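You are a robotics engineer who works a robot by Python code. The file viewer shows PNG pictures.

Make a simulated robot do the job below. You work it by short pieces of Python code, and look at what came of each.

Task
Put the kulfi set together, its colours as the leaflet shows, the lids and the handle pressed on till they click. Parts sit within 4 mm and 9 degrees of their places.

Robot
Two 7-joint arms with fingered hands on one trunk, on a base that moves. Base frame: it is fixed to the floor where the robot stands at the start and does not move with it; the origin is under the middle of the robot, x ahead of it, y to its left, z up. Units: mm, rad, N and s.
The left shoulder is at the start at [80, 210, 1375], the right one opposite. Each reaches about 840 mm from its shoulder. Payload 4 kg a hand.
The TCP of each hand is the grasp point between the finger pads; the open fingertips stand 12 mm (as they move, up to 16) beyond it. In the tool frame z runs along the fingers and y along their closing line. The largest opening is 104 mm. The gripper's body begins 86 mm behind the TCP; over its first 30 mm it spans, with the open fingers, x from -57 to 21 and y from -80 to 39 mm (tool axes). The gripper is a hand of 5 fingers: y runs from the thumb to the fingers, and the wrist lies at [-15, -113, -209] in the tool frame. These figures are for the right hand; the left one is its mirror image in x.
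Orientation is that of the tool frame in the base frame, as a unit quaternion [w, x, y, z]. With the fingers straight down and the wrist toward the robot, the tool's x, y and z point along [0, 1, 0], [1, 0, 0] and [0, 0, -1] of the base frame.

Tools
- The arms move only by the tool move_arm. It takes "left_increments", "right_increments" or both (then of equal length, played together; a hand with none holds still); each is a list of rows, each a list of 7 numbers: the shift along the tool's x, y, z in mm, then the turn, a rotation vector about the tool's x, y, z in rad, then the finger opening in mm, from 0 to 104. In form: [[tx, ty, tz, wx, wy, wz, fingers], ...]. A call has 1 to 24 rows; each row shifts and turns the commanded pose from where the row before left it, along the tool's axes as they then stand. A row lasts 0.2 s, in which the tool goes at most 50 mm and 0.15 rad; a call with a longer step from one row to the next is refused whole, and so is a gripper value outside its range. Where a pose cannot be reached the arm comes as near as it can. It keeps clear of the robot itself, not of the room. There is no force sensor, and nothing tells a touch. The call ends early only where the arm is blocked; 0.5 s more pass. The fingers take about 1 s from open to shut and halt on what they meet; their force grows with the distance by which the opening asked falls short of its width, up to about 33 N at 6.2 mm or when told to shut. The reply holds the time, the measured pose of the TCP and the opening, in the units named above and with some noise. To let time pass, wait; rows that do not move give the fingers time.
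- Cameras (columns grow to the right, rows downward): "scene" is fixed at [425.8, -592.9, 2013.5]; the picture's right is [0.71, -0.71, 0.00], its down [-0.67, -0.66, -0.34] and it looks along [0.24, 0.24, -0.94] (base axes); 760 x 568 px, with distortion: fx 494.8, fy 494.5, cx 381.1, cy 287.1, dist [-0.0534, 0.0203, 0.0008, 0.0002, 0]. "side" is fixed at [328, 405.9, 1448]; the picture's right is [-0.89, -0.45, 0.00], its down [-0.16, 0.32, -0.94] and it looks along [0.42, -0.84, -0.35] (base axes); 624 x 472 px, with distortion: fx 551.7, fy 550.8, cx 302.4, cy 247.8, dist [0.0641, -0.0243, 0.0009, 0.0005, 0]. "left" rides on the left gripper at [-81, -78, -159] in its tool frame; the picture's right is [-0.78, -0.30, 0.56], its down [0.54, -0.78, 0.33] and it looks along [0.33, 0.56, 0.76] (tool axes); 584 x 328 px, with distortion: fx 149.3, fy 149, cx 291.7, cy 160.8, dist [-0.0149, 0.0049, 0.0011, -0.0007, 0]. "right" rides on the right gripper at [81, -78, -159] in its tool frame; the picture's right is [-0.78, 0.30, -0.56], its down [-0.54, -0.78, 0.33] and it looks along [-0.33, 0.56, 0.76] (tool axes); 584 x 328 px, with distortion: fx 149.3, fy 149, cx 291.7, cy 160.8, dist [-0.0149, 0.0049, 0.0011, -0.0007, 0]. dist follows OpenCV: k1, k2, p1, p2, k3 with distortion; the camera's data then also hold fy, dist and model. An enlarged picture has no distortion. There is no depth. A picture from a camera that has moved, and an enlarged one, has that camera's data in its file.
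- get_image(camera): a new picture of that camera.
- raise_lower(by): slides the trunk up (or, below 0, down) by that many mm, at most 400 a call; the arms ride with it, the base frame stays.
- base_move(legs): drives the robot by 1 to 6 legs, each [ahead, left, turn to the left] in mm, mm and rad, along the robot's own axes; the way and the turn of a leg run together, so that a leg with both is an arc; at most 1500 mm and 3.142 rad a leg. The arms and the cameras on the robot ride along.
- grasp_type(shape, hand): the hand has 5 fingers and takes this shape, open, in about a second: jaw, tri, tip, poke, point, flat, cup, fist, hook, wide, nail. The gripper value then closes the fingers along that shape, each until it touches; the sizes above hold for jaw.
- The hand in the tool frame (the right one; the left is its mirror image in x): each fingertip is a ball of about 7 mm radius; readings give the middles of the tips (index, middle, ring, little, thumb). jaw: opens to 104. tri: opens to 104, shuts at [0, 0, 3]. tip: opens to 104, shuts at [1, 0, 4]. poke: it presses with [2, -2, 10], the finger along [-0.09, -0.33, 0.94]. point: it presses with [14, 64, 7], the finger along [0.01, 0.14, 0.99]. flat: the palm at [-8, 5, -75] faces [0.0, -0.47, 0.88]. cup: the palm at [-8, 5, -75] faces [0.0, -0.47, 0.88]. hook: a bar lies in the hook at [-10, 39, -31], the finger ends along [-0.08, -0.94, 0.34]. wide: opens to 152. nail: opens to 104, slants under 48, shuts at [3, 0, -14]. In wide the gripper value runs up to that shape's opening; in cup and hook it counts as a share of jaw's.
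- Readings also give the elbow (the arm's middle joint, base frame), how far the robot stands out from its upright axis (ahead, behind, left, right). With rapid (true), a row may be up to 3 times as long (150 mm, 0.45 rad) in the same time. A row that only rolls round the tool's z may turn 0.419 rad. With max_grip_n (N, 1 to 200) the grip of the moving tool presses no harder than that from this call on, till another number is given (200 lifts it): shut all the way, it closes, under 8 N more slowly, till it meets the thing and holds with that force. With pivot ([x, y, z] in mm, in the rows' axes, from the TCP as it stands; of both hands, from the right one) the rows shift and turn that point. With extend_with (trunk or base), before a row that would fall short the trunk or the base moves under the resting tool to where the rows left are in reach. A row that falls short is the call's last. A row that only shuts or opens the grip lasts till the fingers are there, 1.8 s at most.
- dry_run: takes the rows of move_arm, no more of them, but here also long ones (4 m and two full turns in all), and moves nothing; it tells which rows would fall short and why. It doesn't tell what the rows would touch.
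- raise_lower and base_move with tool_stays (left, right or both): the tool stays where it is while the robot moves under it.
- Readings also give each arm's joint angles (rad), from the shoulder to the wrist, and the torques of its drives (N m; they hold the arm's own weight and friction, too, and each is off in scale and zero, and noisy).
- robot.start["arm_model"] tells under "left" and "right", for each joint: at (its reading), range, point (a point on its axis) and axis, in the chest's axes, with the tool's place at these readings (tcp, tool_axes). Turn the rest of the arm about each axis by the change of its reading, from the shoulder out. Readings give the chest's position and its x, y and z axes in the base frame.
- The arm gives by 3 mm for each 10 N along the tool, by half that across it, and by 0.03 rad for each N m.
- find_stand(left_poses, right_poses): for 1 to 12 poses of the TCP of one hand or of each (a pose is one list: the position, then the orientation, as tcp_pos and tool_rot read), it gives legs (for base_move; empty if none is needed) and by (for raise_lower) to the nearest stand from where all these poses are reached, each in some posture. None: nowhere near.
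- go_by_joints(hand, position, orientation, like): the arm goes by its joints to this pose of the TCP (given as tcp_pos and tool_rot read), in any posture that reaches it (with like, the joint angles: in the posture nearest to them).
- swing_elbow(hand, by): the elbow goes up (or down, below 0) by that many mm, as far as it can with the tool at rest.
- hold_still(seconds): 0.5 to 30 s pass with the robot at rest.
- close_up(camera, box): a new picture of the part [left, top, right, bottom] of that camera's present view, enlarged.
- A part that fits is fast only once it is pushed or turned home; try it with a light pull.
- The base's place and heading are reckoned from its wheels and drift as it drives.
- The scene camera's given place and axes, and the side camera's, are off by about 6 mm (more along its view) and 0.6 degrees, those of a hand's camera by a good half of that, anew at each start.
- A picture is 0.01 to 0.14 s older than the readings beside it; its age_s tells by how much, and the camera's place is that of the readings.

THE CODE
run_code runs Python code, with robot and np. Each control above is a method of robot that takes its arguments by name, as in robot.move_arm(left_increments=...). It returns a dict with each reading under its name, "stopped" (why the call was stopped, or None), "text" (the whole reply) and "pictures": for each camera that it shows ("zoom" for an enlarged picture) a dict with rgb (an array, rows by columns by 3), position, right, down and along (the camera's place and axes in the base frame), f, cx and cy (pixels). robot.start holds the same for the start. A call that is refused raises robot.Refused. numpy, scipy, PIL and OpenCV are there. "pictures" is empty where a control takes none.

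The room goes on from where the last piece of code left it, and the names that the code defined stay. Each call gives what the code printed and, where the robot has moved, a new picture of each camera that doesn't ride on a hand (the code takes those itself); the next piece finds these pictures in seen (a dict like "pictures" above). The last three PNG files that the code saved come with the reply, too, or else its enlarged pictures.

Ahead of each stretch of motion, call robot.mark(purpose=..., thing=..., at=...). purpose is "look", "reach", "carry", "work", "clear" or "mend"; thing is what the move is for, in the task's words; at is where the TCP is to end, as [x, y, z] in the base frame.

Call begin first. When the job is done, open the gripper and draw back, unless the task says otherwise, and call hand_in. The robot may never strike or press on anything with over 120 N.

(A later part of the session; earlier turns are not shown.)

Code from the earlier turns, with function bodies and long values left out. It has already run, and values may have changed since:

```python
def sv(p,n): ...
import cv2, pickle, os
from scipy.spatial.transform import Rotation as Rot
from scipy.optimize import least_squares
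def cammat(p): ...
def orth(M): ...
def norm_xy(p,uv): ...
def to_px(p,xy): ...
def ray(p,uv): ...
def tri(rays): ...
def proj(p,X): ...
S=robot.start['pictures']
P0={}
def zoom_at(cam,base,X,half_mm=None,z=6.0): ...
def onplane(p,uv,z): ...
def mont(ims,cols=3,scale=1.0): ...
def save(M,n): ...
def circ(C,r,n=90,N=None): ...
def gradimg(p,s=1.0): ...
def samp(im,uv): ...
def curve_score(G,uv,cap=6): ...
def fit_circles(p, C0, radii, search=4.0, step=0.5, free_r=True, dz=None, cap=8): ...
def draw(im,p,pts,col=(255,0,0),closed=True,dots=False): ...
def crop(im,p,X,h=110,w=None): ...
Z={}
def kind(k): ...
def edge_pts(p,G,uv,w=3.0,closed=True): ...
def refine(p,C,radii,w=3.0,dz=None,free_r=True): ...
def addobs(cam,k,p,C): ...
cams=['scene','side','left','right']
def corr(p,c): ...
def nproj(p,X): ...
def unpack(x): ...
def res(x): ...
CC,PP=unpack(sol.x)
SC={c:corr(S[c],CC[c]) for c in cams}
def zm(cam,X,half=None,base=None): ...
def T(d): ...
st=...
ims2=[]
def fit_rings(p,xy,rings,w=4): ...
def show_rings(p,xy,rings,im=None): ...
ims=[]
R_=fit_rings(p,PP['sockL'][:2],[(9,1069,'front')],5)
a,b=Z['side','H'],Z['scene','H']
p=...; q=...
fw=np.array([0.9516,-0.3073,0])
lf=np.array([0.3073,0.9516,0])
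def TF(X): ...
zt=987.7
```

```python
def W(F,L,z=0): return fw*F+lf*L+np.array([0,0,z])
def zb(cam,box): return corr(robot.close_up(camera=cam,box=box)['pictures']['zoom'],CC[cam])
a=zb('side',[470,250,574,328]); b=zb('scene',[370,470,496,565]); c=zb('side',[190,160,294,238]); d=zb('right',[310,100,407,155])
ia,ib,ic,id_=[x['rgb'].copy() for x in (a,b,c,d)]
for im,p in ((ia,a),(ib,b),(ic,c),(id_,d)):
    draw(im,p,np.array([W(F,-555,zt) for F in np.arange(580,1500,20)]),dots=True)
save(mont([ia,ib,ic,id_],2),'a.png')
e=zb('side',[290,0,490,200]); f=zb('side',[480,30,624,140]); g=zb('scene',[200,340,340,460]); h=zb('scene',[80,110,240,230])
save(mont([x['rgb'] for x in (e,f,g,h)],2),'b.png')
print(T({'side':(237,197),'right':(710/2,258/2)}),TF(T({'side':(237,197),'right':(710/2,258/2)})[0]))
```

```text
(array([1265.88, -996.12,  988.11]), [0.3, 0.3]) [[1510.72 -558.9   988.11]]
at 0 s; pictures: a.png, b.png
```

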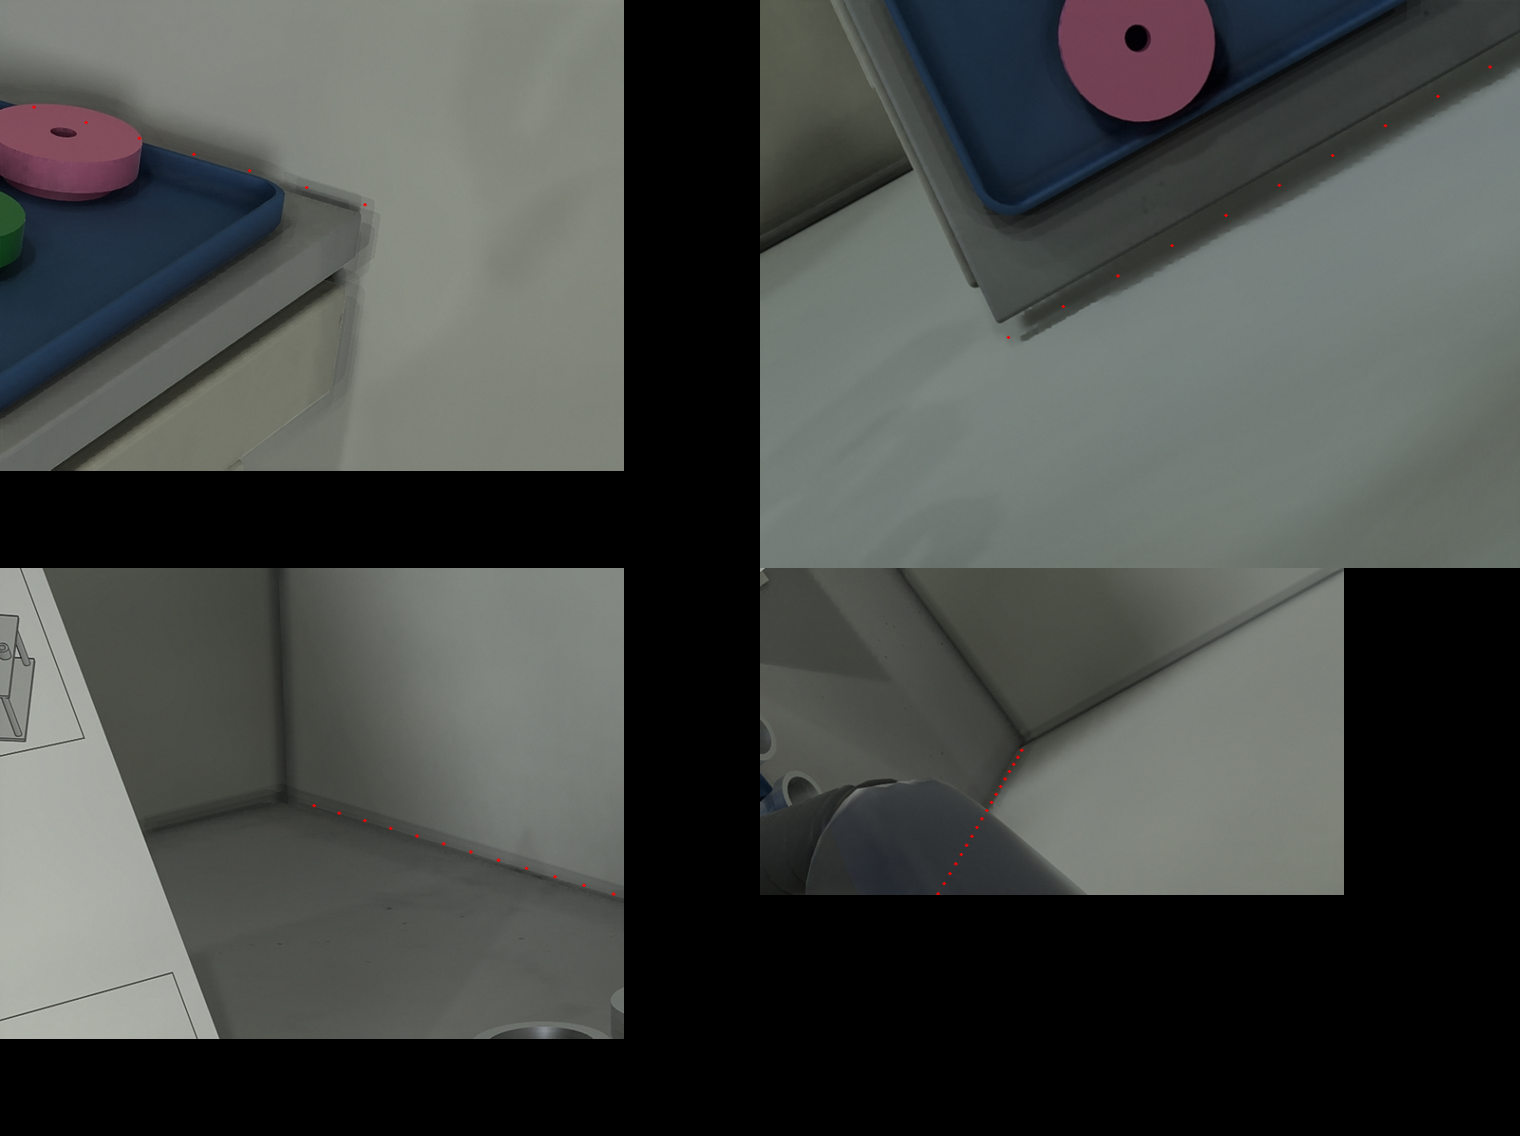

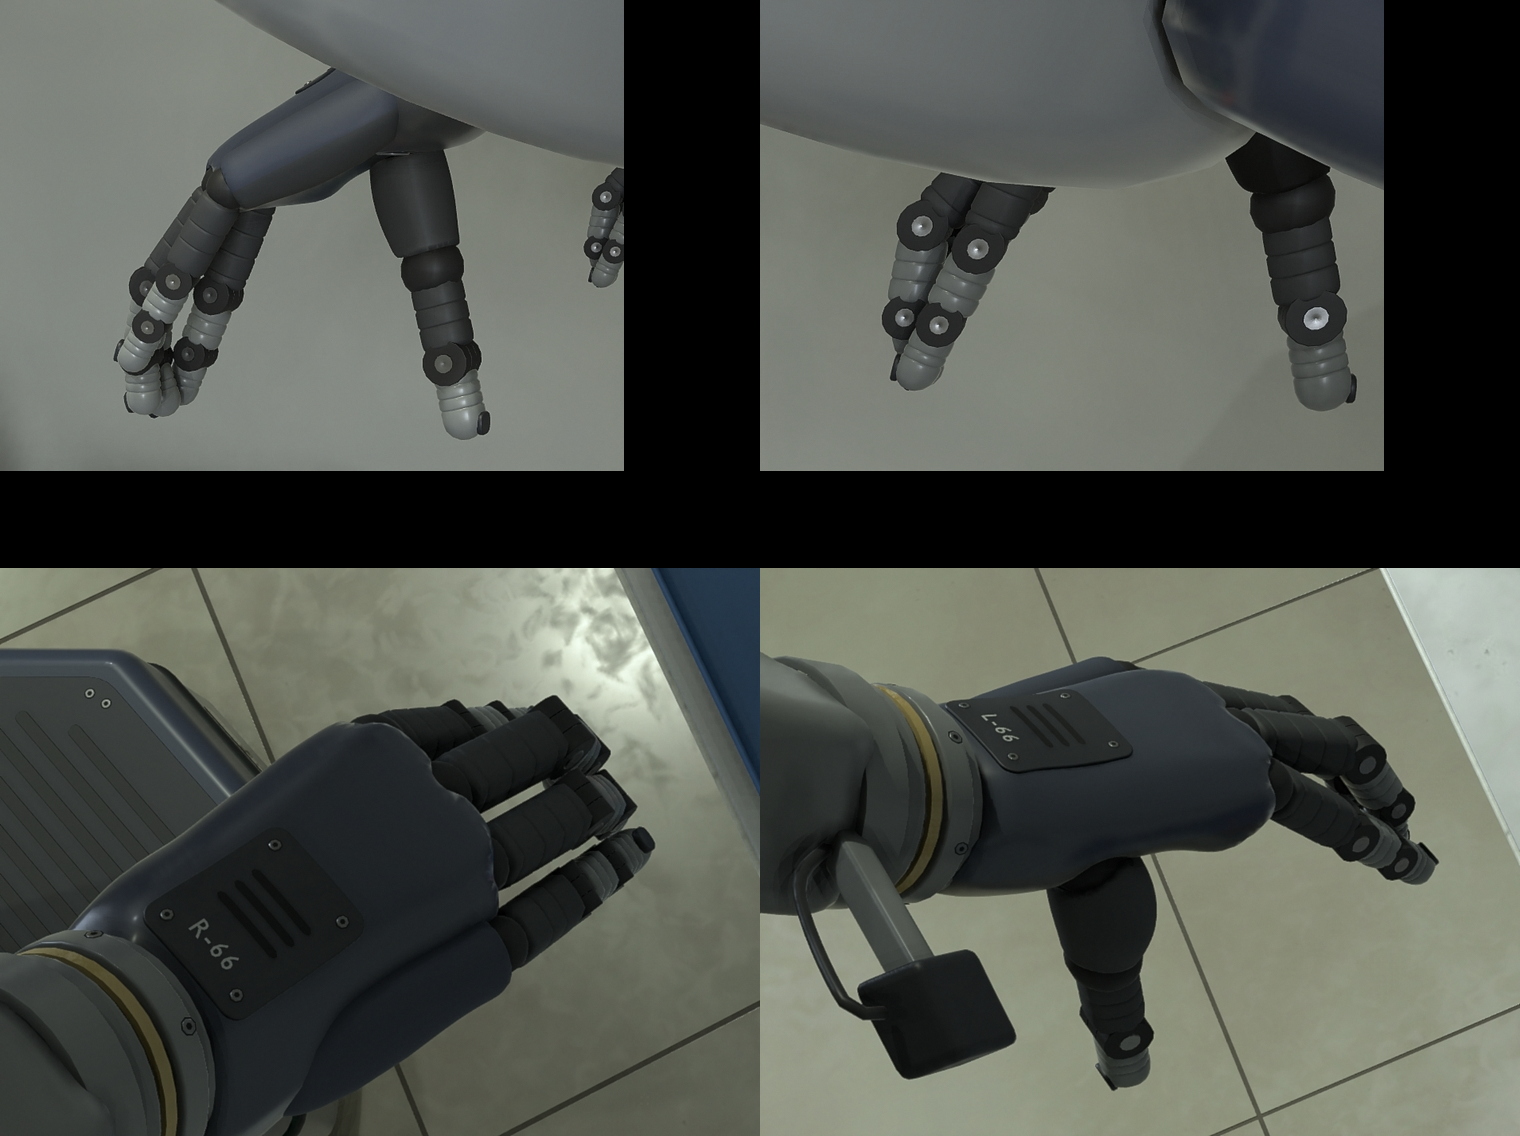

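```python
AM=robot.start['arm_model']
def fk(side,q,allp=False):
    m=AM[side]; R=np.eye(3); t=np.zeros(3); pts=[]
    for i in range(7):
        a=np.array(m['axis'][i]); a=a/np.linalg.norm(a); p=np.array(m['point'][i]); pts.append(R@p+t)
        Ri=Rot.from_rotvec(a*(q[i]-m['at'][i])).as_matrix(); t=t+R@(p-Ri@p); R=R@Ri
    P=R@np.array(m['tcp'])+t; Rt=R@orth(np.array(m['tool_axes']).T)
    return (P,Rt,np.array(pts)) if allp else (P,Rt)
YT=np.arctan2(fw[1],fw[0])
def Rdown(psi):  # yaw in degrees, in the tray's frame
    a=YT+np.radians(psi); return np.array([[-np.sin(a),np.cos(a),0],[np.cos(a),np.sin(a),0],[0,0,-1]]).T
def quat(R): q=Rot.from_matrix(R).as_quat(); return [q[3],q[0],q[1],q[2]]
def Rq(q): return Rot.from_quat([q[1],q[2],q[3],q[0]]).as_matrix()
def ik(side,P,R,q0,ez=None):
    lo,hi=np.array(AM[side]['range']).T
    def f(q):
        p,r,pts=fk(side,q,True)
        return np.r_[p-P,300*Rot.from_matrix(r@R.T).as_rotvec(),(q-q0)*0.3,[] if ez is None else [(pts[3][2]-ez)*0.05]]
    s=least_squares(f,np.clip(q0,lo+1e-3,hi-1e-3),bounds=(lo,hi)); return s.x,np.linalg.norm(s.fun[:6])
q0=np.array(AM['right']['at'])
tests=[('c6',1068,-25),('c1',1068,0),('lidP2',1006,-5),('lidP1',1006,-25),('lidO1',1006,0),('lidO2',1006,0),('sG2',1165,-25),('hBL',1160,10),('hFR',1080,0),('hFR',1190,0),('hFL',1190,0)]
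for base,tz in (((241,-74),1375),((241,-74),1440),((260,-80),1440)):
    ch=np.r_[base,tz]+[3,-3,0]; print(base,tz,TF(ch+[77,-208,0]))
    for k,z,psi in tests:
        P=np.r_[PP[k][:2],z]-ch; q,e=ik('right',P,Rdown(psi),q0); pts=fk('right',q,True)[2]
        print('  ',k,z,round(e,1),q,'elb',TF(pts[3]+ch)[0].round(),'d',round(np.linalg.norm(pts[5]-pts[1])))
print(robot.find_stand(right_poses=[list(np.r_[PP[k][:2],z])+quat(Rdown(psi)) for k,z,psi in tests])['text'])
print('toaster',TF(onplane(SC['scene'],[(247,28),(330,2)],zt)))
```

```text
(241, -74) 1375 [[ 393.04 -172.56 1375.  ]]
   c6 1068 0.0 [ 1.17  1.14 -0.92  0.75  0.7  -1.01  0.18] elb [ 556. -385. 1240.] d 543
   c1 1068 0.0 [ 0.86  0.96 -1.04  1.27  0.53 -1.22  0.47] elb [ 589. -313. 1196.] d 460
   lidP2 1006 0.0 [ 1.35  0.91 -0.88  0.96  0.84 -1.01 -0.31] elb [ 495. -377. 1181.] d 513
   lidP1 1006 0.0 [ 1.87  0.3  -0.58  1.71  0.47 -1.38 -0.46] elb [ 384. -245. 1084.] d 364
   lidO1 1006 0.0 [ 0.94 -0.33 -0.49  2.2  -0.03 -1.28 -0.21] elb [ 295. -113. 1097.] d 235
   lidO2 1006 0.0 [ 1.19 -0.31 -0.29  2.21  0.27 -1.38 -0.6 ] elb [ 319.  -92. 1096.] d 234
   sG2 1165 0.0 [ 1.49  1.08 -0.85  1.35  0.7  -1.42  0.21] elb [ 479. -417. 1223.] d 444
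   hBL 1160 0.0 [ 0.13  1.2  -1.13  1.41  0.5  -1.66  1.12] elb [ 669. -141. 1261.] d 430
   hFR 1080 0.0 [ 0.61  0.75 -1.45  2.05  0.15 -1.88  1.28] elb [ 581. -250. 1154.] d 278
   hFR 1190 0.0 [ 0.51  1.32 -1.32  2.09  0.78 -2.01  1.58] elb [ 673. -248. 1298.] d 266
   hFL 1190 0.0 [-0.03  1.25 -1.14  1.56  0.51 -2.    1.46] elb [ 665.  -95. 1275.] d 398
(241, -74) 1440 [[ 393.04 -172.56 1440.  ]]
   c6 1068 0.0 [ 1.13  1.07 -0.93  0.63  0.69 -0.85  0.15] elb [ 558. -371. 1287.] d 559
   c1 1068 0.0 [ 0.85  0.85 -1.06  1.17  0.45 -1.07  0.45] elb [ 573. -300. 1236.] d 478
   lidP2 1006 0.0 [ 1.3   0.85 -0.88  0.8   0.87 -0.85 -0.42] elb [ 499. -363. 1233.] d 537
   lidP1 1006 0.0 [ 1.81  0.2  -0.51  1.57  0.44 -1.2  -0.59] elb [ 387. -216. 1143.] d 397
   lidO1 1006 0.0 [ 0.95 -0.42 -0.43  2.03  0.01 -1.02 -0.3 ] elb [ 278.  -97. 1173.] d 284
   lidO2 1006 0.0 [ 1.16 -0.39 -0.24  2.03  0.31 -1.14 -0.71] elb [ 303.  -77. 1170.] d 282
   sG2 1165 0.0 [ 1.5   0.94 -0.89  1.32  0.62 -1.29  0.17] elb [ 466. -397. 1255.] d 449
   hBL 1160 0.0 [ 0.15  1.06 -1.18  1.38  0.39 -1.55  1.13] elb [ 651. -148. 1288.] d 436
   hFR 1080 0.0 [ 0.76  0.59 -1.64  1.95 -0.02 -1.68  1.27] elb [ 537. -264. 1193.] d 305
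   hFR 1190 0.0 [ 0.52  0.88 -1.32  2.09  0.3  -2.01  1.31] elb [ 613. -238. 1247.] d 268
   hFL 1190 0.0 [-0.01  1.09 -1.2   1.56  0.38 -1.9   1.48] elb [ 649. -108. 1297.] d 399
(260, -80) 1440 [[ 412.97 -172.43 1440.  ]]
   c6 1068 0.0 [ 1.2   1.01 -0.92  0.76  0.65 -0.9   0.16] elb [ 556. -375. 1272.] d 543
   c1 1068 0.0 [ 0.91  0.8  -1.08  1.27  0.42 -1.1   0.46] elb [ 576. -304. 1226.] d 459
   lidP2 1006 0.0 [ 1.38  0.8  -0.89  0.9   0.84 -0.89 -0.42] elb [ 499. -360. 1222.] d 523
   lidP1 1006 0.0 [ 1.82  0.17 -0.44  1.6   0.45 -1.23 -0.66] elb [ 407. -205. 1142.] d 389
   lidO1 1006 0.0 [ 0.94 -0.5  -0.38  2.07  0.03 -0.99 -0.35] elb [ 280.  -85. 1186.] d 272
   lidO2 1006 0.0 [ 1.17 -0.45 -0.18  2.07  0.36 -1.14 -0.78] elb [ 313.  -63. 1179.] d 272
   sG2 1165 0.0 [ 1.56  0.9  -0.89  1.4   0.62 -1.33  0.15] elb [ 471. -393. 1245.] d 434
   hBL 1160 0.0 [ 0.15  1.04 -1.2   1.45  0.37 -1.59  1.17] elb [ 668. -149. 1283.] d 423
   hFR 1080 0.0 [ 0.77  0.59 -1.71  1.99 -0.03 -1.72  1.32] elb [ 557. -266. 1194.] d 293
   hFR 1190 0.0 [ 0.53  1.01 -1.45  2.13  0.43 -2.01  1.51] elb [ 656. -246. 1280.] d 255
   hFL 1190 0.0 [-0.03  1.08 -1.21  1.6   0.37 -1.95  1.52] elb [ 666. -103. 1293.] d 389
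legs: [[225.0, -150.0, 0.0]]
by: 0.0
toaster [[ 756.76  744.48  987.7 ]
 [1001.21  727.88  987.7 ]]
at 0 s; pictures: scene, side
```

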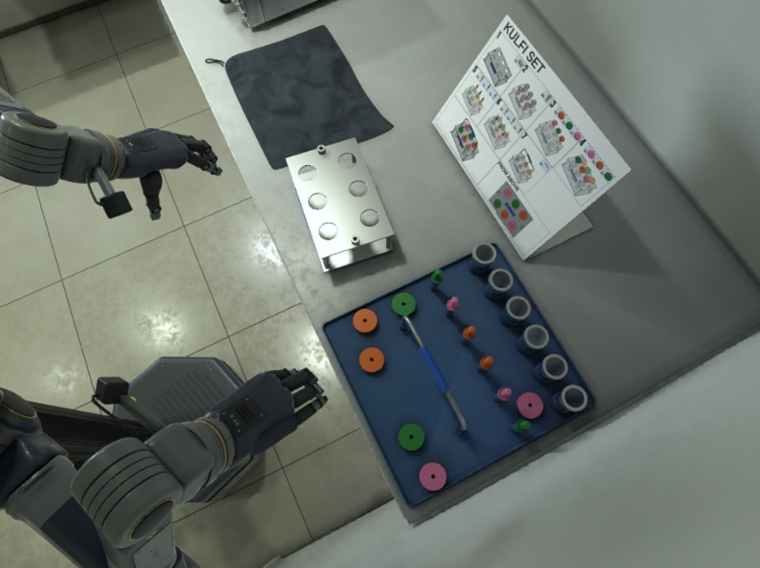

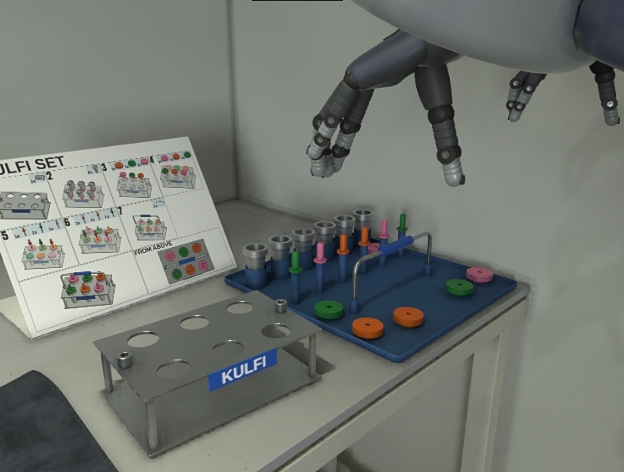

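```python
robot.mark(purpose='reach',thing='the first kulfi mould',at=[610,-514,1420])
r=robot.raise_lower(by=70); print(r['stopped'])
r=robot.base_move(legs=[[245,-76,0]]); print(r['stopped'])
r=robot.grasp_type(shape='tri',hand='right'); print(r['text']); last=r
```

```text
None
None
t: 5.7
left_tcp_pos: [724.9, -159.7, 1403.0]
left_tool_rot: [-0.001, 0.706, 0.708, 0.0]
left_width: 103.8
left_shape: jaw
left_fingertips: [[-5.2, 58.2, 3.1], [10.5, 59.0, 3.9], [28.2, 60.1, -0.8], [42.3, 56.8, -19.3], [0.5, -58.2, 2.2]]
left_joint angles: [-0.03, 1.88, -1.311, 1.382, -1.96, 1.766, -1.815]
left_joint torques: [-0.73, 12.05, 5.35, -1.52, -0.84, -0.21, -0.01]
left_elbow: [605.0, 145.9, 1529.8]
right_tcp_pos: [604.3, -513.8, 1419.9]
right_tool_rot: [-0.001, 0.705, 0.709, 0.0]
right_width: 102.0
right_shape: tri
right_fingertips: [[8.9, 57.9, 2.8], [-9.1, 58.5, 4.9], [-24.9, -8.9, -50.6], [-35.3, -9.0, -55.8], [-0.4, -58.7, 2.0]]
right_joint angles: [1.436, 1.375, -0.525, 1.772, 1.4, -1.988, 0.106]
right_joint torques: [0.36, 13.7, 3.37, 1.24, -0.25, 0.51, 0.09]
right_elbow: [348.7, -574.9, 1368.3]
trunk travel left (down, up): [-819.0, 21.0]
robot x, y, heading: [239.2, -76.6, 0.002]
stands out: [564.0, 270.0, 280.0, 560.0]
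chest position: [242.1, -77.6, 1443.1]
chest axes: [[1.0, 0.0029, -0.0023], [-0.0029, 1.0, 0.0017], [0.0023, -0.0017, 1.0]]
at 6 s; pictures: scene, side
```

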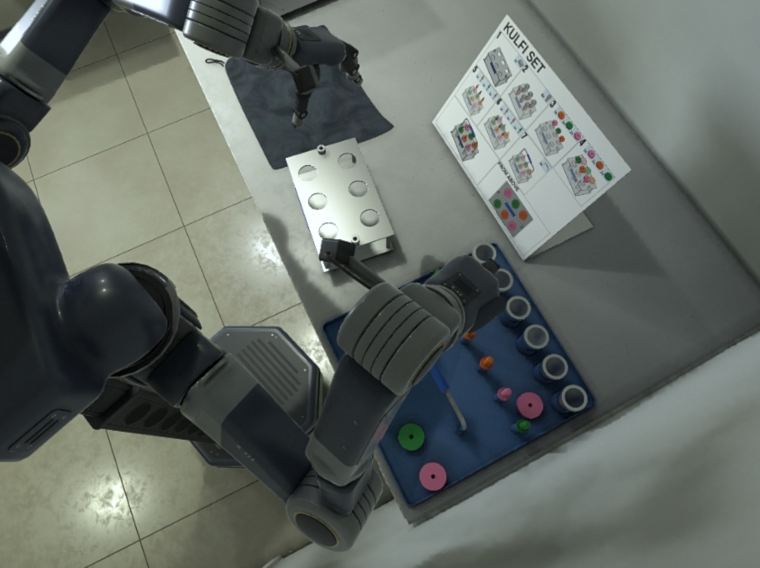

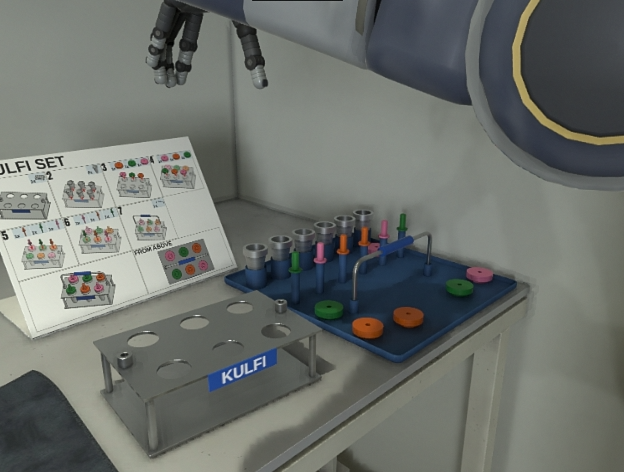

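```python
ps=[robot.get_image(camera='right') for i in range(6)]
print(ps[0].keys())
for r in ps: p=r['pictures']['right']; print(p['position'],np.round(p['along'],4).tolist(),np.round(p['right'],4).tolist())
p=ps[-1]['pictures']['right']
q=corr(p,CC['right']); im=cv2.resize(p['rgb'],None,fx=2,fy=2)
for k in PP:
    u,v=proj(q,PP[k])[0]*2+.5; cv2.circle(im,(int(u),int(v)),2,(255,0,0),-1)
save(im,'a.png')
z=robot.close_up(camera='right',box=[250,125,347,180])['pictures']['zoom']; z2=robot.close_up(camera='right',box=[240,200,337,255])['pictures']['zoom']
print(z['position'],z2['position'])
save(mont([z['rgb'],z2['rgb']],2),'b.png')
print(robot.dry_run(right_increments=[[0,100,200,0,0,0,70]])['text'])
```

```text
dict_keys(['stopped', 'text', 'taken', 'pictures'])
[ 526.1 -432.3 1578. ] [0.556, -0.3313, -0.7623] [0.2982, -0.7766, 0.555]
[ 526.1 -432.3 1578. ] [0.556, -0.3313, -0.7623] [0.2982, -0.7766, 0.555]
[ 526.1 -432.3 1578. ] [0.556, -0.3313, -0.7623] [0.2982, -0.7766, 0.555]
[ 526.1 -432.3 1578. ] [0.556, -0.3313, -0.7623] [0.2982, -0.7766, 0.555]
[ 526.1 -432.3 1578. ] [0.556, -0.3313, -0.7623] [0.2982, -0.7766, 0.555]
[ 526.1 -432.3 1578. ] [0.556, -0.3313, -0.7623] [0.2982, -0.7766, 0.555]
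[ 526.1 -432.3 1578. ] [ 526.1 -432.3 1578. ]
every row is in reach
right fingertips at the last pose, as now bent (base frame): [[761.0, -501.0, 1216.0], [762.0, -519.0, 1215.0], [696.0, -535.0, 1271.0], [695.0, -546.0, 1276.0], [644.0, -510.0, 1218.0]]
at 6 s; pictures: scene, side, a.png, b.png
```

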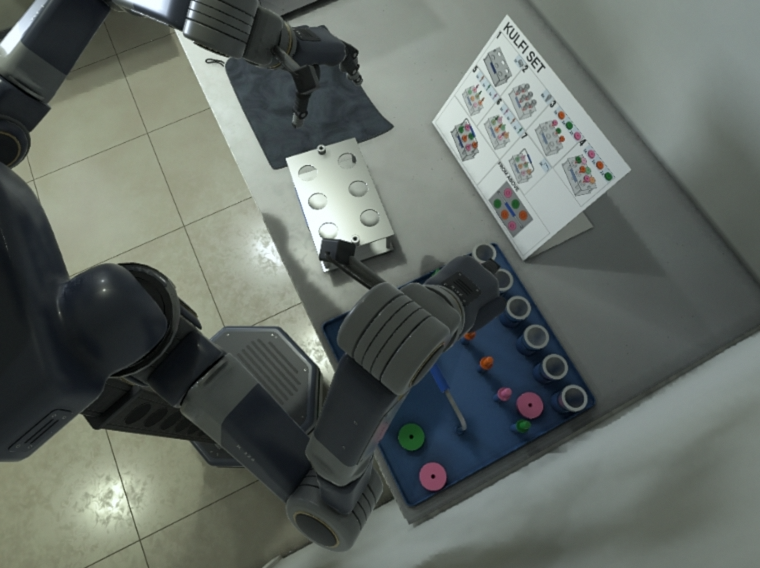

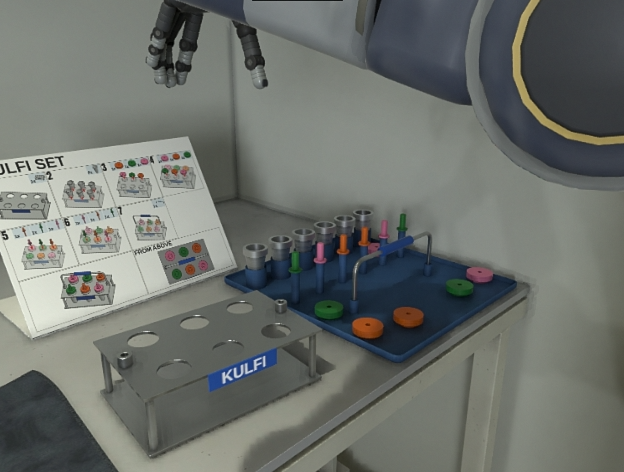

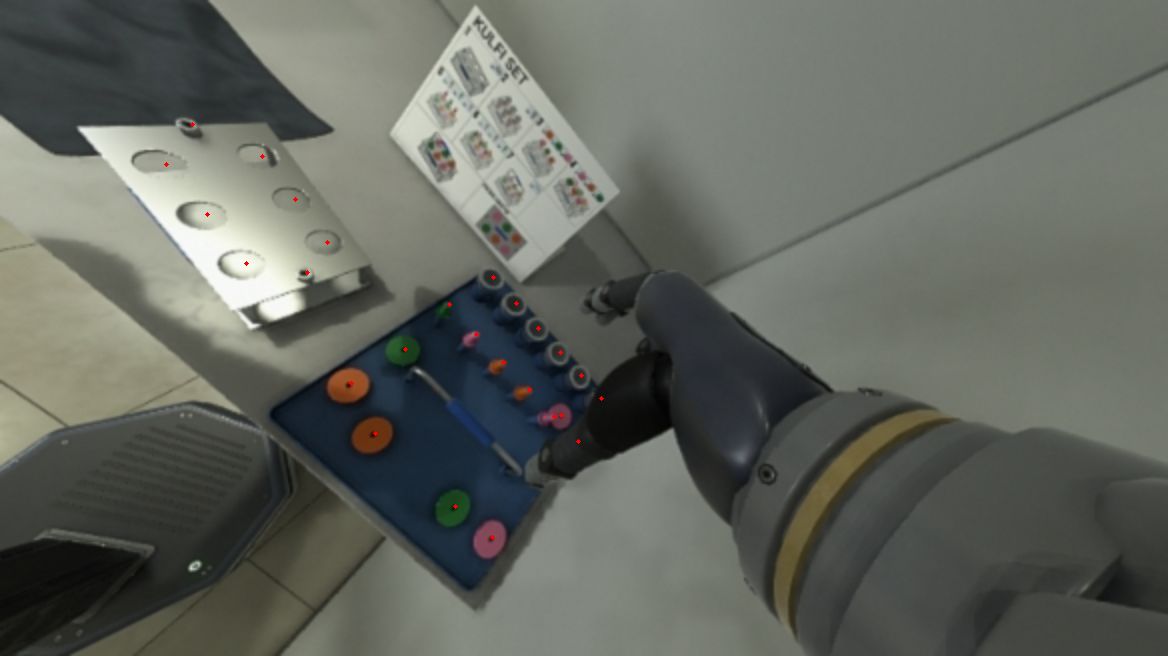

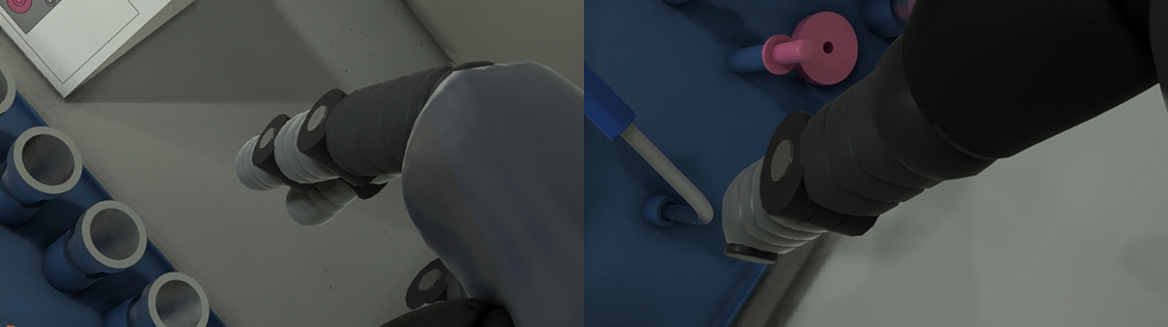

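```python
RAD={'lid':[25.2,4.15],'sock':[9,4.6],'hole':[20.8],'cone':[24.1,18.5]}
def mkpic(p,T):  # T: 4x4 camera-to-world
    q=dict(p); q['position']=T[:3,3].copy(); q['right'],q['down'],q['along']=T[:3,:3].T; return q
def picT(p):
    T=np.eye(4); T[:3,:3]=orth(cammat(p)).T; T[:3,3]=p['position']; return T
def T6(c):
    T=np.eye(4); T[:3,:3]=Rot.from_rotvec(c[3:]).as_matrix(); T[:3,3]=c[:3]; return T
def toolT(r,side='right'):
    T=np.eye(4); T[:3,:3]=Rq(r[side+'_tool_rot']); T[:3,3]=r[side+'_tcp_pos']; return T
def pnp(cam,Tg,marks,search=6,fn=None,verbose=True):
    base=mkpic(robot.get_image(camera=cam)['pictures'][cam],Tg); O={}; ims=[]
    for k,(X,rad) in marks.items():
        p=mkpic(zoom_at(cam,base,X),Tg)
        C,s,sc=fit_circles(p,X,rad,search=search,step=1,cap=25,free_r=False); C,rr,q=refine(p,C,rad,w=2,free_r=True)
        O[k]=(X,nproj(p,C)[0][0],q)
        im=p['rgb'].copy()
        for r_ in rr: draw(im,p,circ(C,r_,24),dots=True)
        ims.append(crop(im,p,C,100))
    def f(c):
        p=mkpic(base,Tg@T6(c)); out=[]
        for X,xy,q in O.values():
            a,d=nproj(p,X); out+=list((a[0]-xy)*d[0]/0.12*(1 if q>.8 else .2))
        return np.r_[out,c[:3]/5,c[3:]/0.01]
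    s=least_squares(f,np.zeros(6),loss='soft_l1',x_scale='jac')
    if verbose: print('corr',s.x[:3],np.degrees(s.x[3:]),{k:(round(O[k][2],2),np.round(s.fun[2*i:2*i+2]*.12,2).tolist()) for i,k in enumerate(O)})
    if fn: save(mont(ims,6),fn)
    return Tg@T6(s.x),O
def lm(ks): return {k:(PP[k],RAD[kind(k)]) for k in ks}
Tc,O=pnp('right',picT(corr(p,CC['right'])),lm(['lidO1','lidO2','lidG1','lidG2','lidP1','c1','c2','c3','c4','sockR','hFR','hFM']),search=8,fn='a.png')
CAL=[(picT(S['right']),picT(SC['right']),'start'),(picT(p),Tc,'stand')]
for a,b,n in CAL: print(n,b[:3,3]-a[:3,3],np.degrees(Rot.from_matrix(b[:3,:3]@a[:3,:3].T).as_rotvec()))
print(np.linalg.inv(toolT(last))@picT(p)); print(np.linalg.inv(toolT(robot.start))@picT(S['right'])); print(last['right_tool_rot'])
```

```text
corr [ 1.61 -2.86  3.28] [-0.16 -0.02  0.03] {'lidO1': (np.float64(0.97), [0.04, 0.0]), 'lidO2': (np.float64(1.0), [0.1, -0.09]), 'lidG1': (np.float64(1.0), [-0.01, 0.06]), 'lidG2': (np.float64(0.97), [0.02, 0.08]), 'lidP1': (np.float64(0.99), [-0.09, 0.04]), 'c1': (np.float64(0.98), [-0.03, -0.06]), 'c2': (np.float64(1.0), [0.03, -0.02]), 'c3': (np.float64(1.0), [0.02, -0.06]), 'c4': (np.float64(1.0), [-0.13, 0.04]), 'sockR': (np.float64(0.91), [0.17, -0.16]), 'hFR': (np.float64(0.96), [-0.04, 0.04]), 'hFM': (np.float64(0.95), [-0.05, 0.07])}
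start [-1.34  0.12  5.08] [-0.36  0.14  0.02]
stand [ 3.17 -0.7   4.42] [-0.37  0.26 -0.08]
[[  -0.78   -0.53   -0.34   82.17]
 [   0.29   -0.78    0.56  -77.96]
 [  -0.56    0.33    0.76 -157.87]
 [   0.      0.      0.      1.  ]]
[[  -0.78   -0.53   -0.34   81.43]
 [   0.3    -0.78    0.55  -77.61]
 [  -0.56    0.33    0.76 -157.48]
 [   0.      0.      0.      1.  ]]
[-0.001, 0.705, 0.709, 0.0]
at 6 s; pictures: a.png
```

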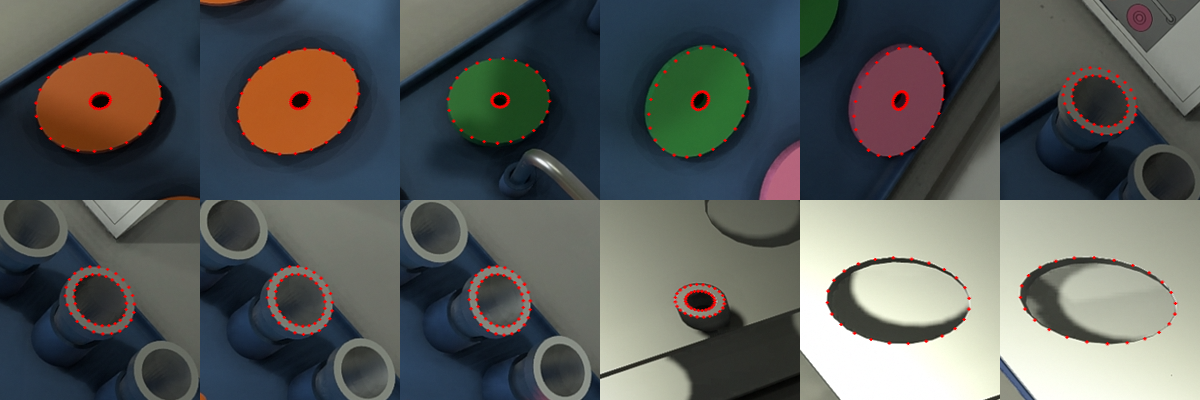

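```python
OFF=np.array([4.5,-0.8,2.0])   # W = robot reading + OFF (refined later)
TRW=np.eye(4); TRW[:3,3]=OFF
def sm(t): t=np.clip(t,0,1); return t*t*(3-2*t)
def curve(pts,blend=40):
    pts=[np.array(p,float) for p in pts]; out=[pts[0]]
    for i in range(1,len(pts)-1):
        a,b,c=pts[i-1],pts[i],pts[i+1]; l1,l2=np.linalg.norm(b-a),np.linalg.norm(c-b)
        bl=blend[i-1] if hasattr(blend,'__len__') else blend
        b1,b2=bl if hasattr(bl,'__len__') else (bl,bl)
        d1=min(b1,l1*(1 if i==1 else .5)); d2=min(b2,l2*(1 if i==len(pts)-2 else .5))
        p0=b+(a-b)/max(l1,1e-9)*d1; p2=b+(c-b)/max(l2,1e-9)*d2
        for t in np.linspace(0,1,20): out.append((1-t)**2*p0+2*t*(1-t)*b+t*t*p2)
    out.append(pts[-1]); out=np.array(out); s=np.r_[0,np.cumsum(np.linalg.norm(np.diff(out,axis=0),axis=1))]
    return out,s
def profile(L,vmax,v0,v1,acc,nmin=1):
    if L<1e-6: return np.linspace(0,1,max(nmin,1)+1)[1:]
    s=np.linspace(0,L,400); v=np.minimum(vmax,np.minimum(np.sqrt(v0**2+2*acc*s),np.sqrt(v1**2+2*acc*(L-s))))
    t=np.r_[0,np.cumsum(np.diff(s)/((v[1:]+v[:-1])/2))]; n=max(int(np.ceil(t[-1]-1e-6)),nmin)
    return np.interp(np.linspace(0,t[-1],n+1)[1:],t,s)/L
def plan(T0,pts,R1=None,g0=None,g1=None,vmax=45,v0=6,v1=4,acc=12,blend=40,rot=(0,1),gr=(0,1),nmin=1):
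    # returns list of (position, rotation, opening), all in one frame
    out,s=curve([T0[:3,3]]+list(pts),blend); R0=T0[:3,:3]; R1=R0 if R1 is None else R1
    w=Rot.from_matrix(R0.T@R1).as_rotvec(); g1=g0 if g1 is None else g1
    while True:
        f=profile(s[-1],vmax,v0,v1,acc,nmin); a=sm((f-rot[0])/(rot[1]-rot[0]))
        if np.max(np.diff(np.r_[0,a]))*np.linalg.norm(w)<0.14: break
        nmin=max(nmin,len(f))+1
    return [(np.array([np.interp(u*s[-1],s,out[:,j]) for j in range(3)]),R0@Rot.from_rotvec(w*b).as_matrix(),g0+(g1-g0)*np.clip((u-gr[0])/(gr[1]-gr[0]),0,1)) for u,b in zip(f,a)]
def rows_of(T0,poses):
    P,R=T0[:3,3],T0[:3,:3]; rows=[]
    for p,r,g in poses:
        rows.append([float(x) for x in np.r_[R.T@(p-P),Rot.from_matrix(R.T@r).as_rotvec(),g]]); P,R=p,r
    return rows
def yawof(R): return np.degrees(np.arctan2(R[1,1],R[0,1])-YT)
LOG=[]
def cur(): return TRW@toolT(last)
def report(r):
    Tn=TRW@toolT(r); print('t',r['t'],'stop',r['stopped'],'tcpW',Tn[:3,3],'tray',TF(Tn[:3,3])[0],'yaw %.1f'%yawof(Tn[:3,:3]),'zax',np.round(Tn[:3,2],3).tolist(),'w',r['right_width'],'elbow',TF(np.array(r['right_elbow'])+OFF)[0].round(),'chest',r['chest position'][2]); print('   q',r['right_joint angles'],'tq',r['right_joint torques']); print('   tips',r['right_fingertips'])
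T0=cur(); tgt=np.r_[PP['c1'][:2],1071.7+32]
ps=plan(T0,[tgt+[0,0,70],tgt],Rdown(5),102,70,blend=[(120,60)],gr=(0,.7)); rr=rows_of(T0,ps)
TL=toolT(last,'left'); pl=plan(TL,[TL[:3,3]+[-20,330,0]],None,104,104,nmin=len(rr)); rl=rows_of(TL,pl); print(len(rr),len(rl))
print(robot.dry_run(right_increments=rr,left_increments=rl)['text'])
robot.mark(purpose='reach',thing='the first kulfi mould',at=list(tgt-OFF-[0,0,34]))
last=robot.move_arm(right_increments=rr,left_increments=rl); report(last); print(last['text']); print(last['pictures'].keys())
```

```text
13 13
every row is in reach
left fingertips at the last pose, as now bent (base frame): [[762.0, 167.0, 1401.0], [763.0, 184.0, 1400.0], [764.0, 201.0, 1404.0], [761.0, 216.0, 1424.0], [645.0, 172.0, 1403.0]]
right fingertips at the last pose, as now bent (base frame): [[914.0, -445.0, 1098.0], [911.0, -463.0, 1097.0], [842.0, -464.0, 1152.0], [839.0, -474.0, 1157.0], [798.0, -428.0, 1099.0]]
t 9.5 stop None tcpW [ 859.8 -441.8 1103.5] tray [ 953.95 -156.2  1103.5 ] yaw 4.7 zax [-0.007, -0.001, -1.0] w 71.9 elbow [ 586. -334. 1278.] chest 1444.3
   q [0.946, 0.995, -1.237, 1.246, 0.648, -1.07, 0.461] tq [0.02, 15.61, 4.28, 4.18, -0.44, 0.54, 0.03]
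   tips [[8.8, 42.4, 4.6], [-8.6, 42.0, 4.2], [-24.2, -6.2, -54.4], [-35.9, -7.6, -60.5], [-0.4, -42.3, 3.7]]
t: 9.5
left_tcp_pos: [704.3, 172.2, 1404.6]
left_tool_rot: [-0.001, 0.706, 0.708, 0.0]
left_width: 103.8
left_shape: jaw
left_fingertips: [[-5.2, 58.2, 3.1], [10.5, 59.0, 3.9], [28.2, 60.1, -0.8], [42.3, 56.8, -19.3], [0.5, -58.2, 2.2]]
left_joint angles: [1.059, 1.665, -0.937, 1.871, -1.763, 1.696, -2.388]
left_joint torques: [-1.03, 9.43, 5.23, -2.14, -0.61, -0.68, -0.06]
left_elbow: [448.7, 402.8, 1461.7]
right_tcp_pos: [855.3, -441.0, 1101.5]
right_tool_rot: [-0.002, 0.784, 0.621, -0.003]
right_width: 71.9
right_shape: tri
right_fingertips: [[8.8, 42.4, 4.6], [-8.6, 42.0, 4.2], [-24.2, -6.2, -54.4], [-35.9, -7.6, -60.5], [-0.4, -42.3, 3.7]]
right_joint angles: [0.946, 0.995, -1.237, 1.246, 0.648, -1.07, 0.461]
right_joint torques: [0.02, 15.61, 4.28, 4.18, -0.44, 0.54, 0.03]
right_elbow: [450.2, -497.2, 1275.6]
left joints allow a turn about the tool's z of: [0.524, -0.175]
right joints allow a turn about the tool's z of: [1.745, -1.396]
trunk travel left (down, up): [-819.0, 21.0]
robot x, y, heading: [239.2, -76.6, 0.002]
stands out: [685.0, 270.0, 552.0, 494.0]
chest position: [241.4, -75.7, 1444.3]
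chest axes: [[1.0, 0.0029, -0.0025], [-0.0029, 1.0, 0.0001], [0.0025, -0.0001, 1.0]]
dict_keys([])
at 10 s; pictures: scene, side
```

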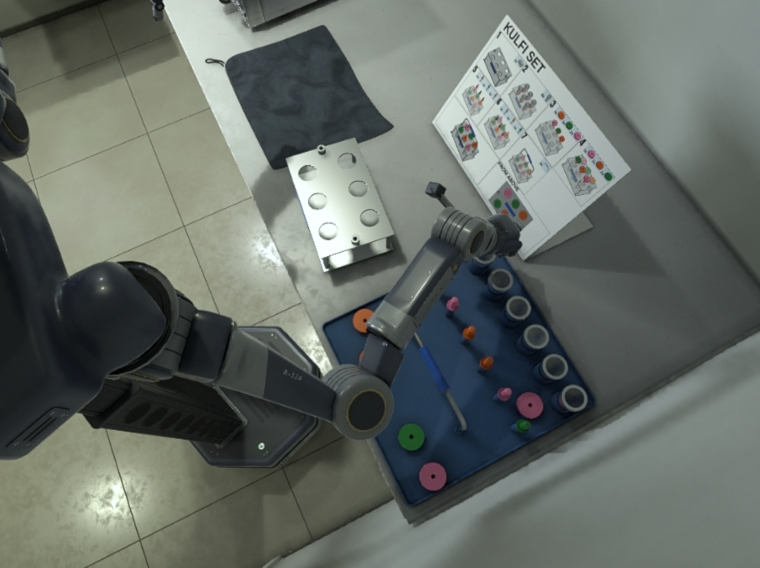

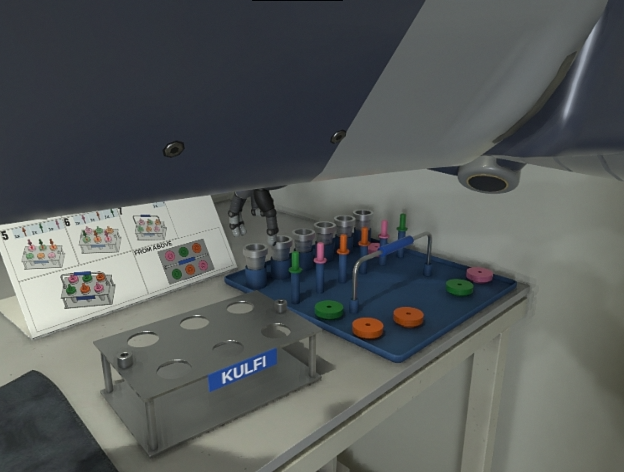

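```python
p=robot.get_image(camera='right')['pictures']['right']
Tg=TRW@picT(corr(p,CC['right']))
im=cv2.resize(p['rgb'],None,fx=2,fy=2)
for k in PP:
    u,v=proj(mkpic(p,Tg),PP[k])[0]*2+.5
    if abs(u)<3000 and abs(v)<3000: cv2.circle(im,(int(u),int(v)),2,(255,0,0),-1)
save(im,'a.png')
def tipsW(r,T=None):
    T=TRW@toolT(r) if T is None else T; return np.array(r['right_fingertips'])@T[:3,:3].T+T[:3,3]
def draw_ball(im,p,X,r=7,col=(0,255,0)):
    draw(im,p,circ(X,r,20,N=X-p['position']),col=col,dots=True); draw(im,p,[X],col=col,dots=True)
tp=tipsW(last); a=zm('side',tp[[0,4]].mean(0)); ia=a['rgb'].copy()
for X in tp[[0,1,4]]: draw_ball(ia,a,X)
ims=[ia]
for j in (0,4):
    b=mkpic(zoom_at('right',mkpic(p,Tg),tp[j]),Tg); ib=b['rgb'].copy()
    for X in tp[[0,1,4]]: draw_ball(ib,b,X)
    ims.append(ib)
save(mont(ims,2),'b.png')
print(np.linalg.inv(toolT(last))@picT(p))
```

```text
[[  -0.78   -0.54   -0.33   81.59]
 [   0.3    -0.78    0.56  -79.42]
 [  -0.56    0.33    0.76 -157.84]
 [   0.      0.      0.      1.  ]]
at 10 s; pictures: a.png, b.png
```

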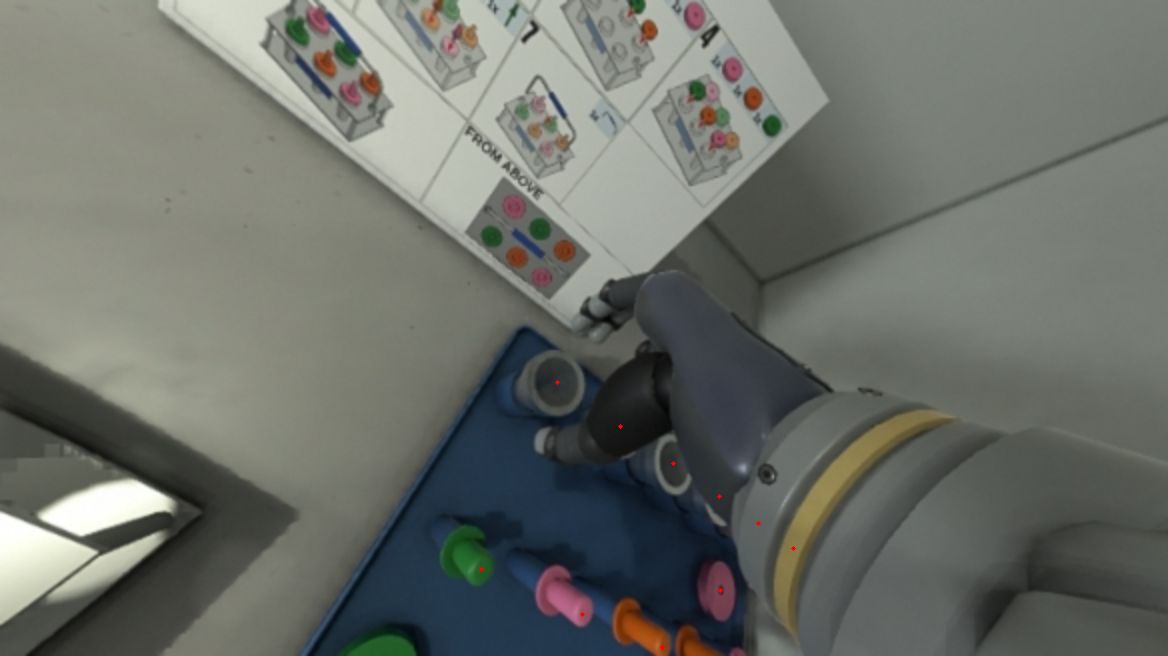

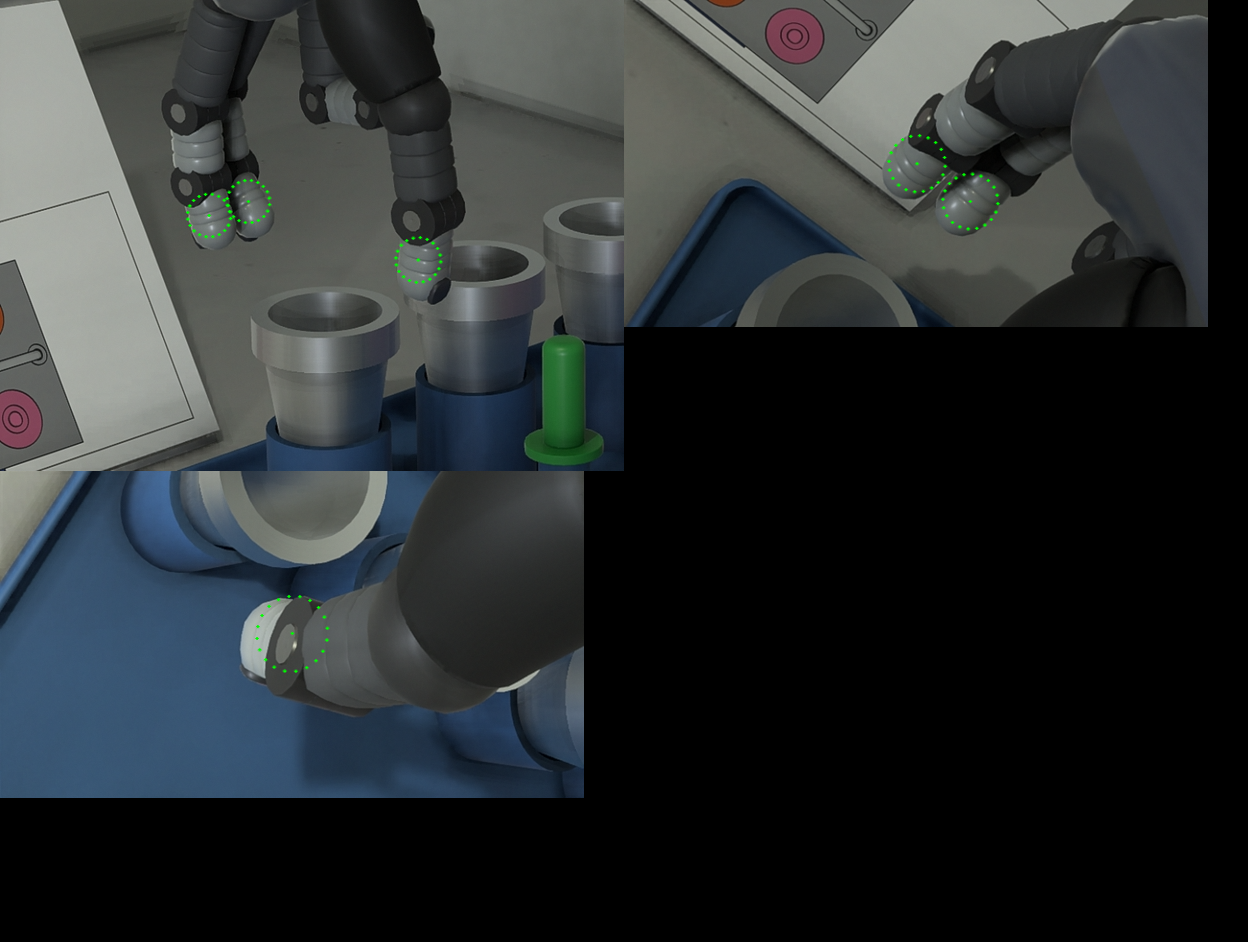

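```python
RAD['stick']=[12.0]
def kind(k): return 'lid' if k.startswith('lid') else 'sock' if k.startswith('sock') else 'hole' if k[0]=='h' else 'stick' if k[0]=='s' else 'cone'
for i,k in enumerate(st): PP[k]=W(845.0,-158.3-66.05*i,1091)
OBS=[(CAL[1][0],X,xy) for X,xy,q in O.values() if q>.8]
marks=lm(['c1','lidP2']); marks.update({k:(np.r_[PP[k][:2],1059.0],[12.0]) for k in ('sG1','sP1','sO1')})
Tg2=Tg.copy(); Tg2[2,3]-=2.5
Tc,O=pnp('right',Tg2,marks,search=4,fn='a.png')
print(Tc[:3,3]-p['position'],np.degrees(Rot.from_matrix(Tc[:3,:3]@picT(p)[:3,:3].T).as_rotvec()))
OBS+=[(picT(p),X,xy) for X,xy,q in O.values() if q>.5]
# fingertips by eye in the enlarged pictures (ball middles)
b0=mkpic(zoom_at('right',mkpic(p,Tg),tp[0]),Tc)
print('index',tri([ray(a,(211,227)),ray(b0,(910-624,171))]),tp[0]); print('middle',tri([ray(a,(251,217)),ray(b0,(963-624,208))]),tp[1])
```

```text
corr [ 4.76 -2.42 -0.91] [-0.55 -0.95 -0.22] {'c1': (np.float64(1.0), [-0.03, 0.08]), 'lidP2': (np.float64(1.0), [-0.04, -0.04]), 'sG1': (np.float64(0.82), [-0.05, -0.64]), 'sP1': (np.float64(0.87), [0.0, -0.03]), 'sO1': (np.float64(0.84), [0.24, 0.63])}
[ 5.52 -3.02  8.73] [0.35 1.1  0.19]
index (array([ 902.33, -443.44, 1094.37]), [0.3, 0.3]) [ 903.05 -442.94 1098.59]
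middle (array([ 898.79, -461.54, 1092.94]), [0.1, 0.1]) [ 898.68 -459.79 1099.03]
at 10 s; pictures: a.png
```

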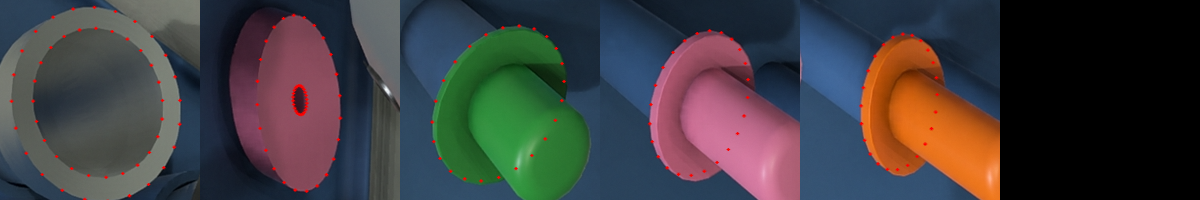

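```python
OBS=OBS[:-3]
OFF=np.array([4.2,-1.5,-1.5]); TRW[:3,3]=OFF
G=70
def run(poses,T0,**kw):
    global last,G
    rr=rows_of(T0,poses)
    for i in range(0,len(rr),24):
        last=robot.move_arm(right_increments=rr[i:i+24],**kw)
        if last['stopped']: print('STOPPED',last['text']); break
    G=poses[-1][2]; LOG.append((poses[-1],last)); report(last); return last
def hold(poses,g,n=1): return poses+[(poses[-1][0],poses[-1][1],g)]*n
T0=cur(); tgt=np.r_[PP['c1'][:2],1070.5]-Rdown(5)[:,1]*1.0
ps=plan(T0,[tgt],Rdown(5),70,66,v0=5,v1=3,acc=5)
robot.mark(purpose='reach',thing='the first kulfi mould',at=list(tgt-OFF))
run(hold(ps,0),T0,max_grip_n=20)
p=robot.get_image(camera='right')['pictures']['right']
a=zm('side',PP['c1']); b=zoom_at('right',p,toolT(last)[:3,3]); save(mont([a['rgb'],b['rgb']],2),'a.png')
```

```text
t 12.4 stop None tcpW [ 861.3 -444.4 1070.6] tray [ 956.18 -158.21 1070.6 ] yaw 5.4 zax [0.004, 0.001, -1.0] w 38.7 elbow [ 578. -332. 1260.] chest 1444.3
   q [0.942, 0.942, -1.248, 1.192, 0.618, -0.984, 0.435] tq [0.34, 15.17, 4.09, 4.6, -0.45, 0.49, 0.07]
   tips [[9.8, 25.3, 3.2], [-9.0, 25.8, 3.6], [-25.8, -6.6, -59.7], [-37.0, -7.5, -66.0], [0.0, -28.0, 2.5]]
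at 12 s; pictures: scene, side, a.png
```

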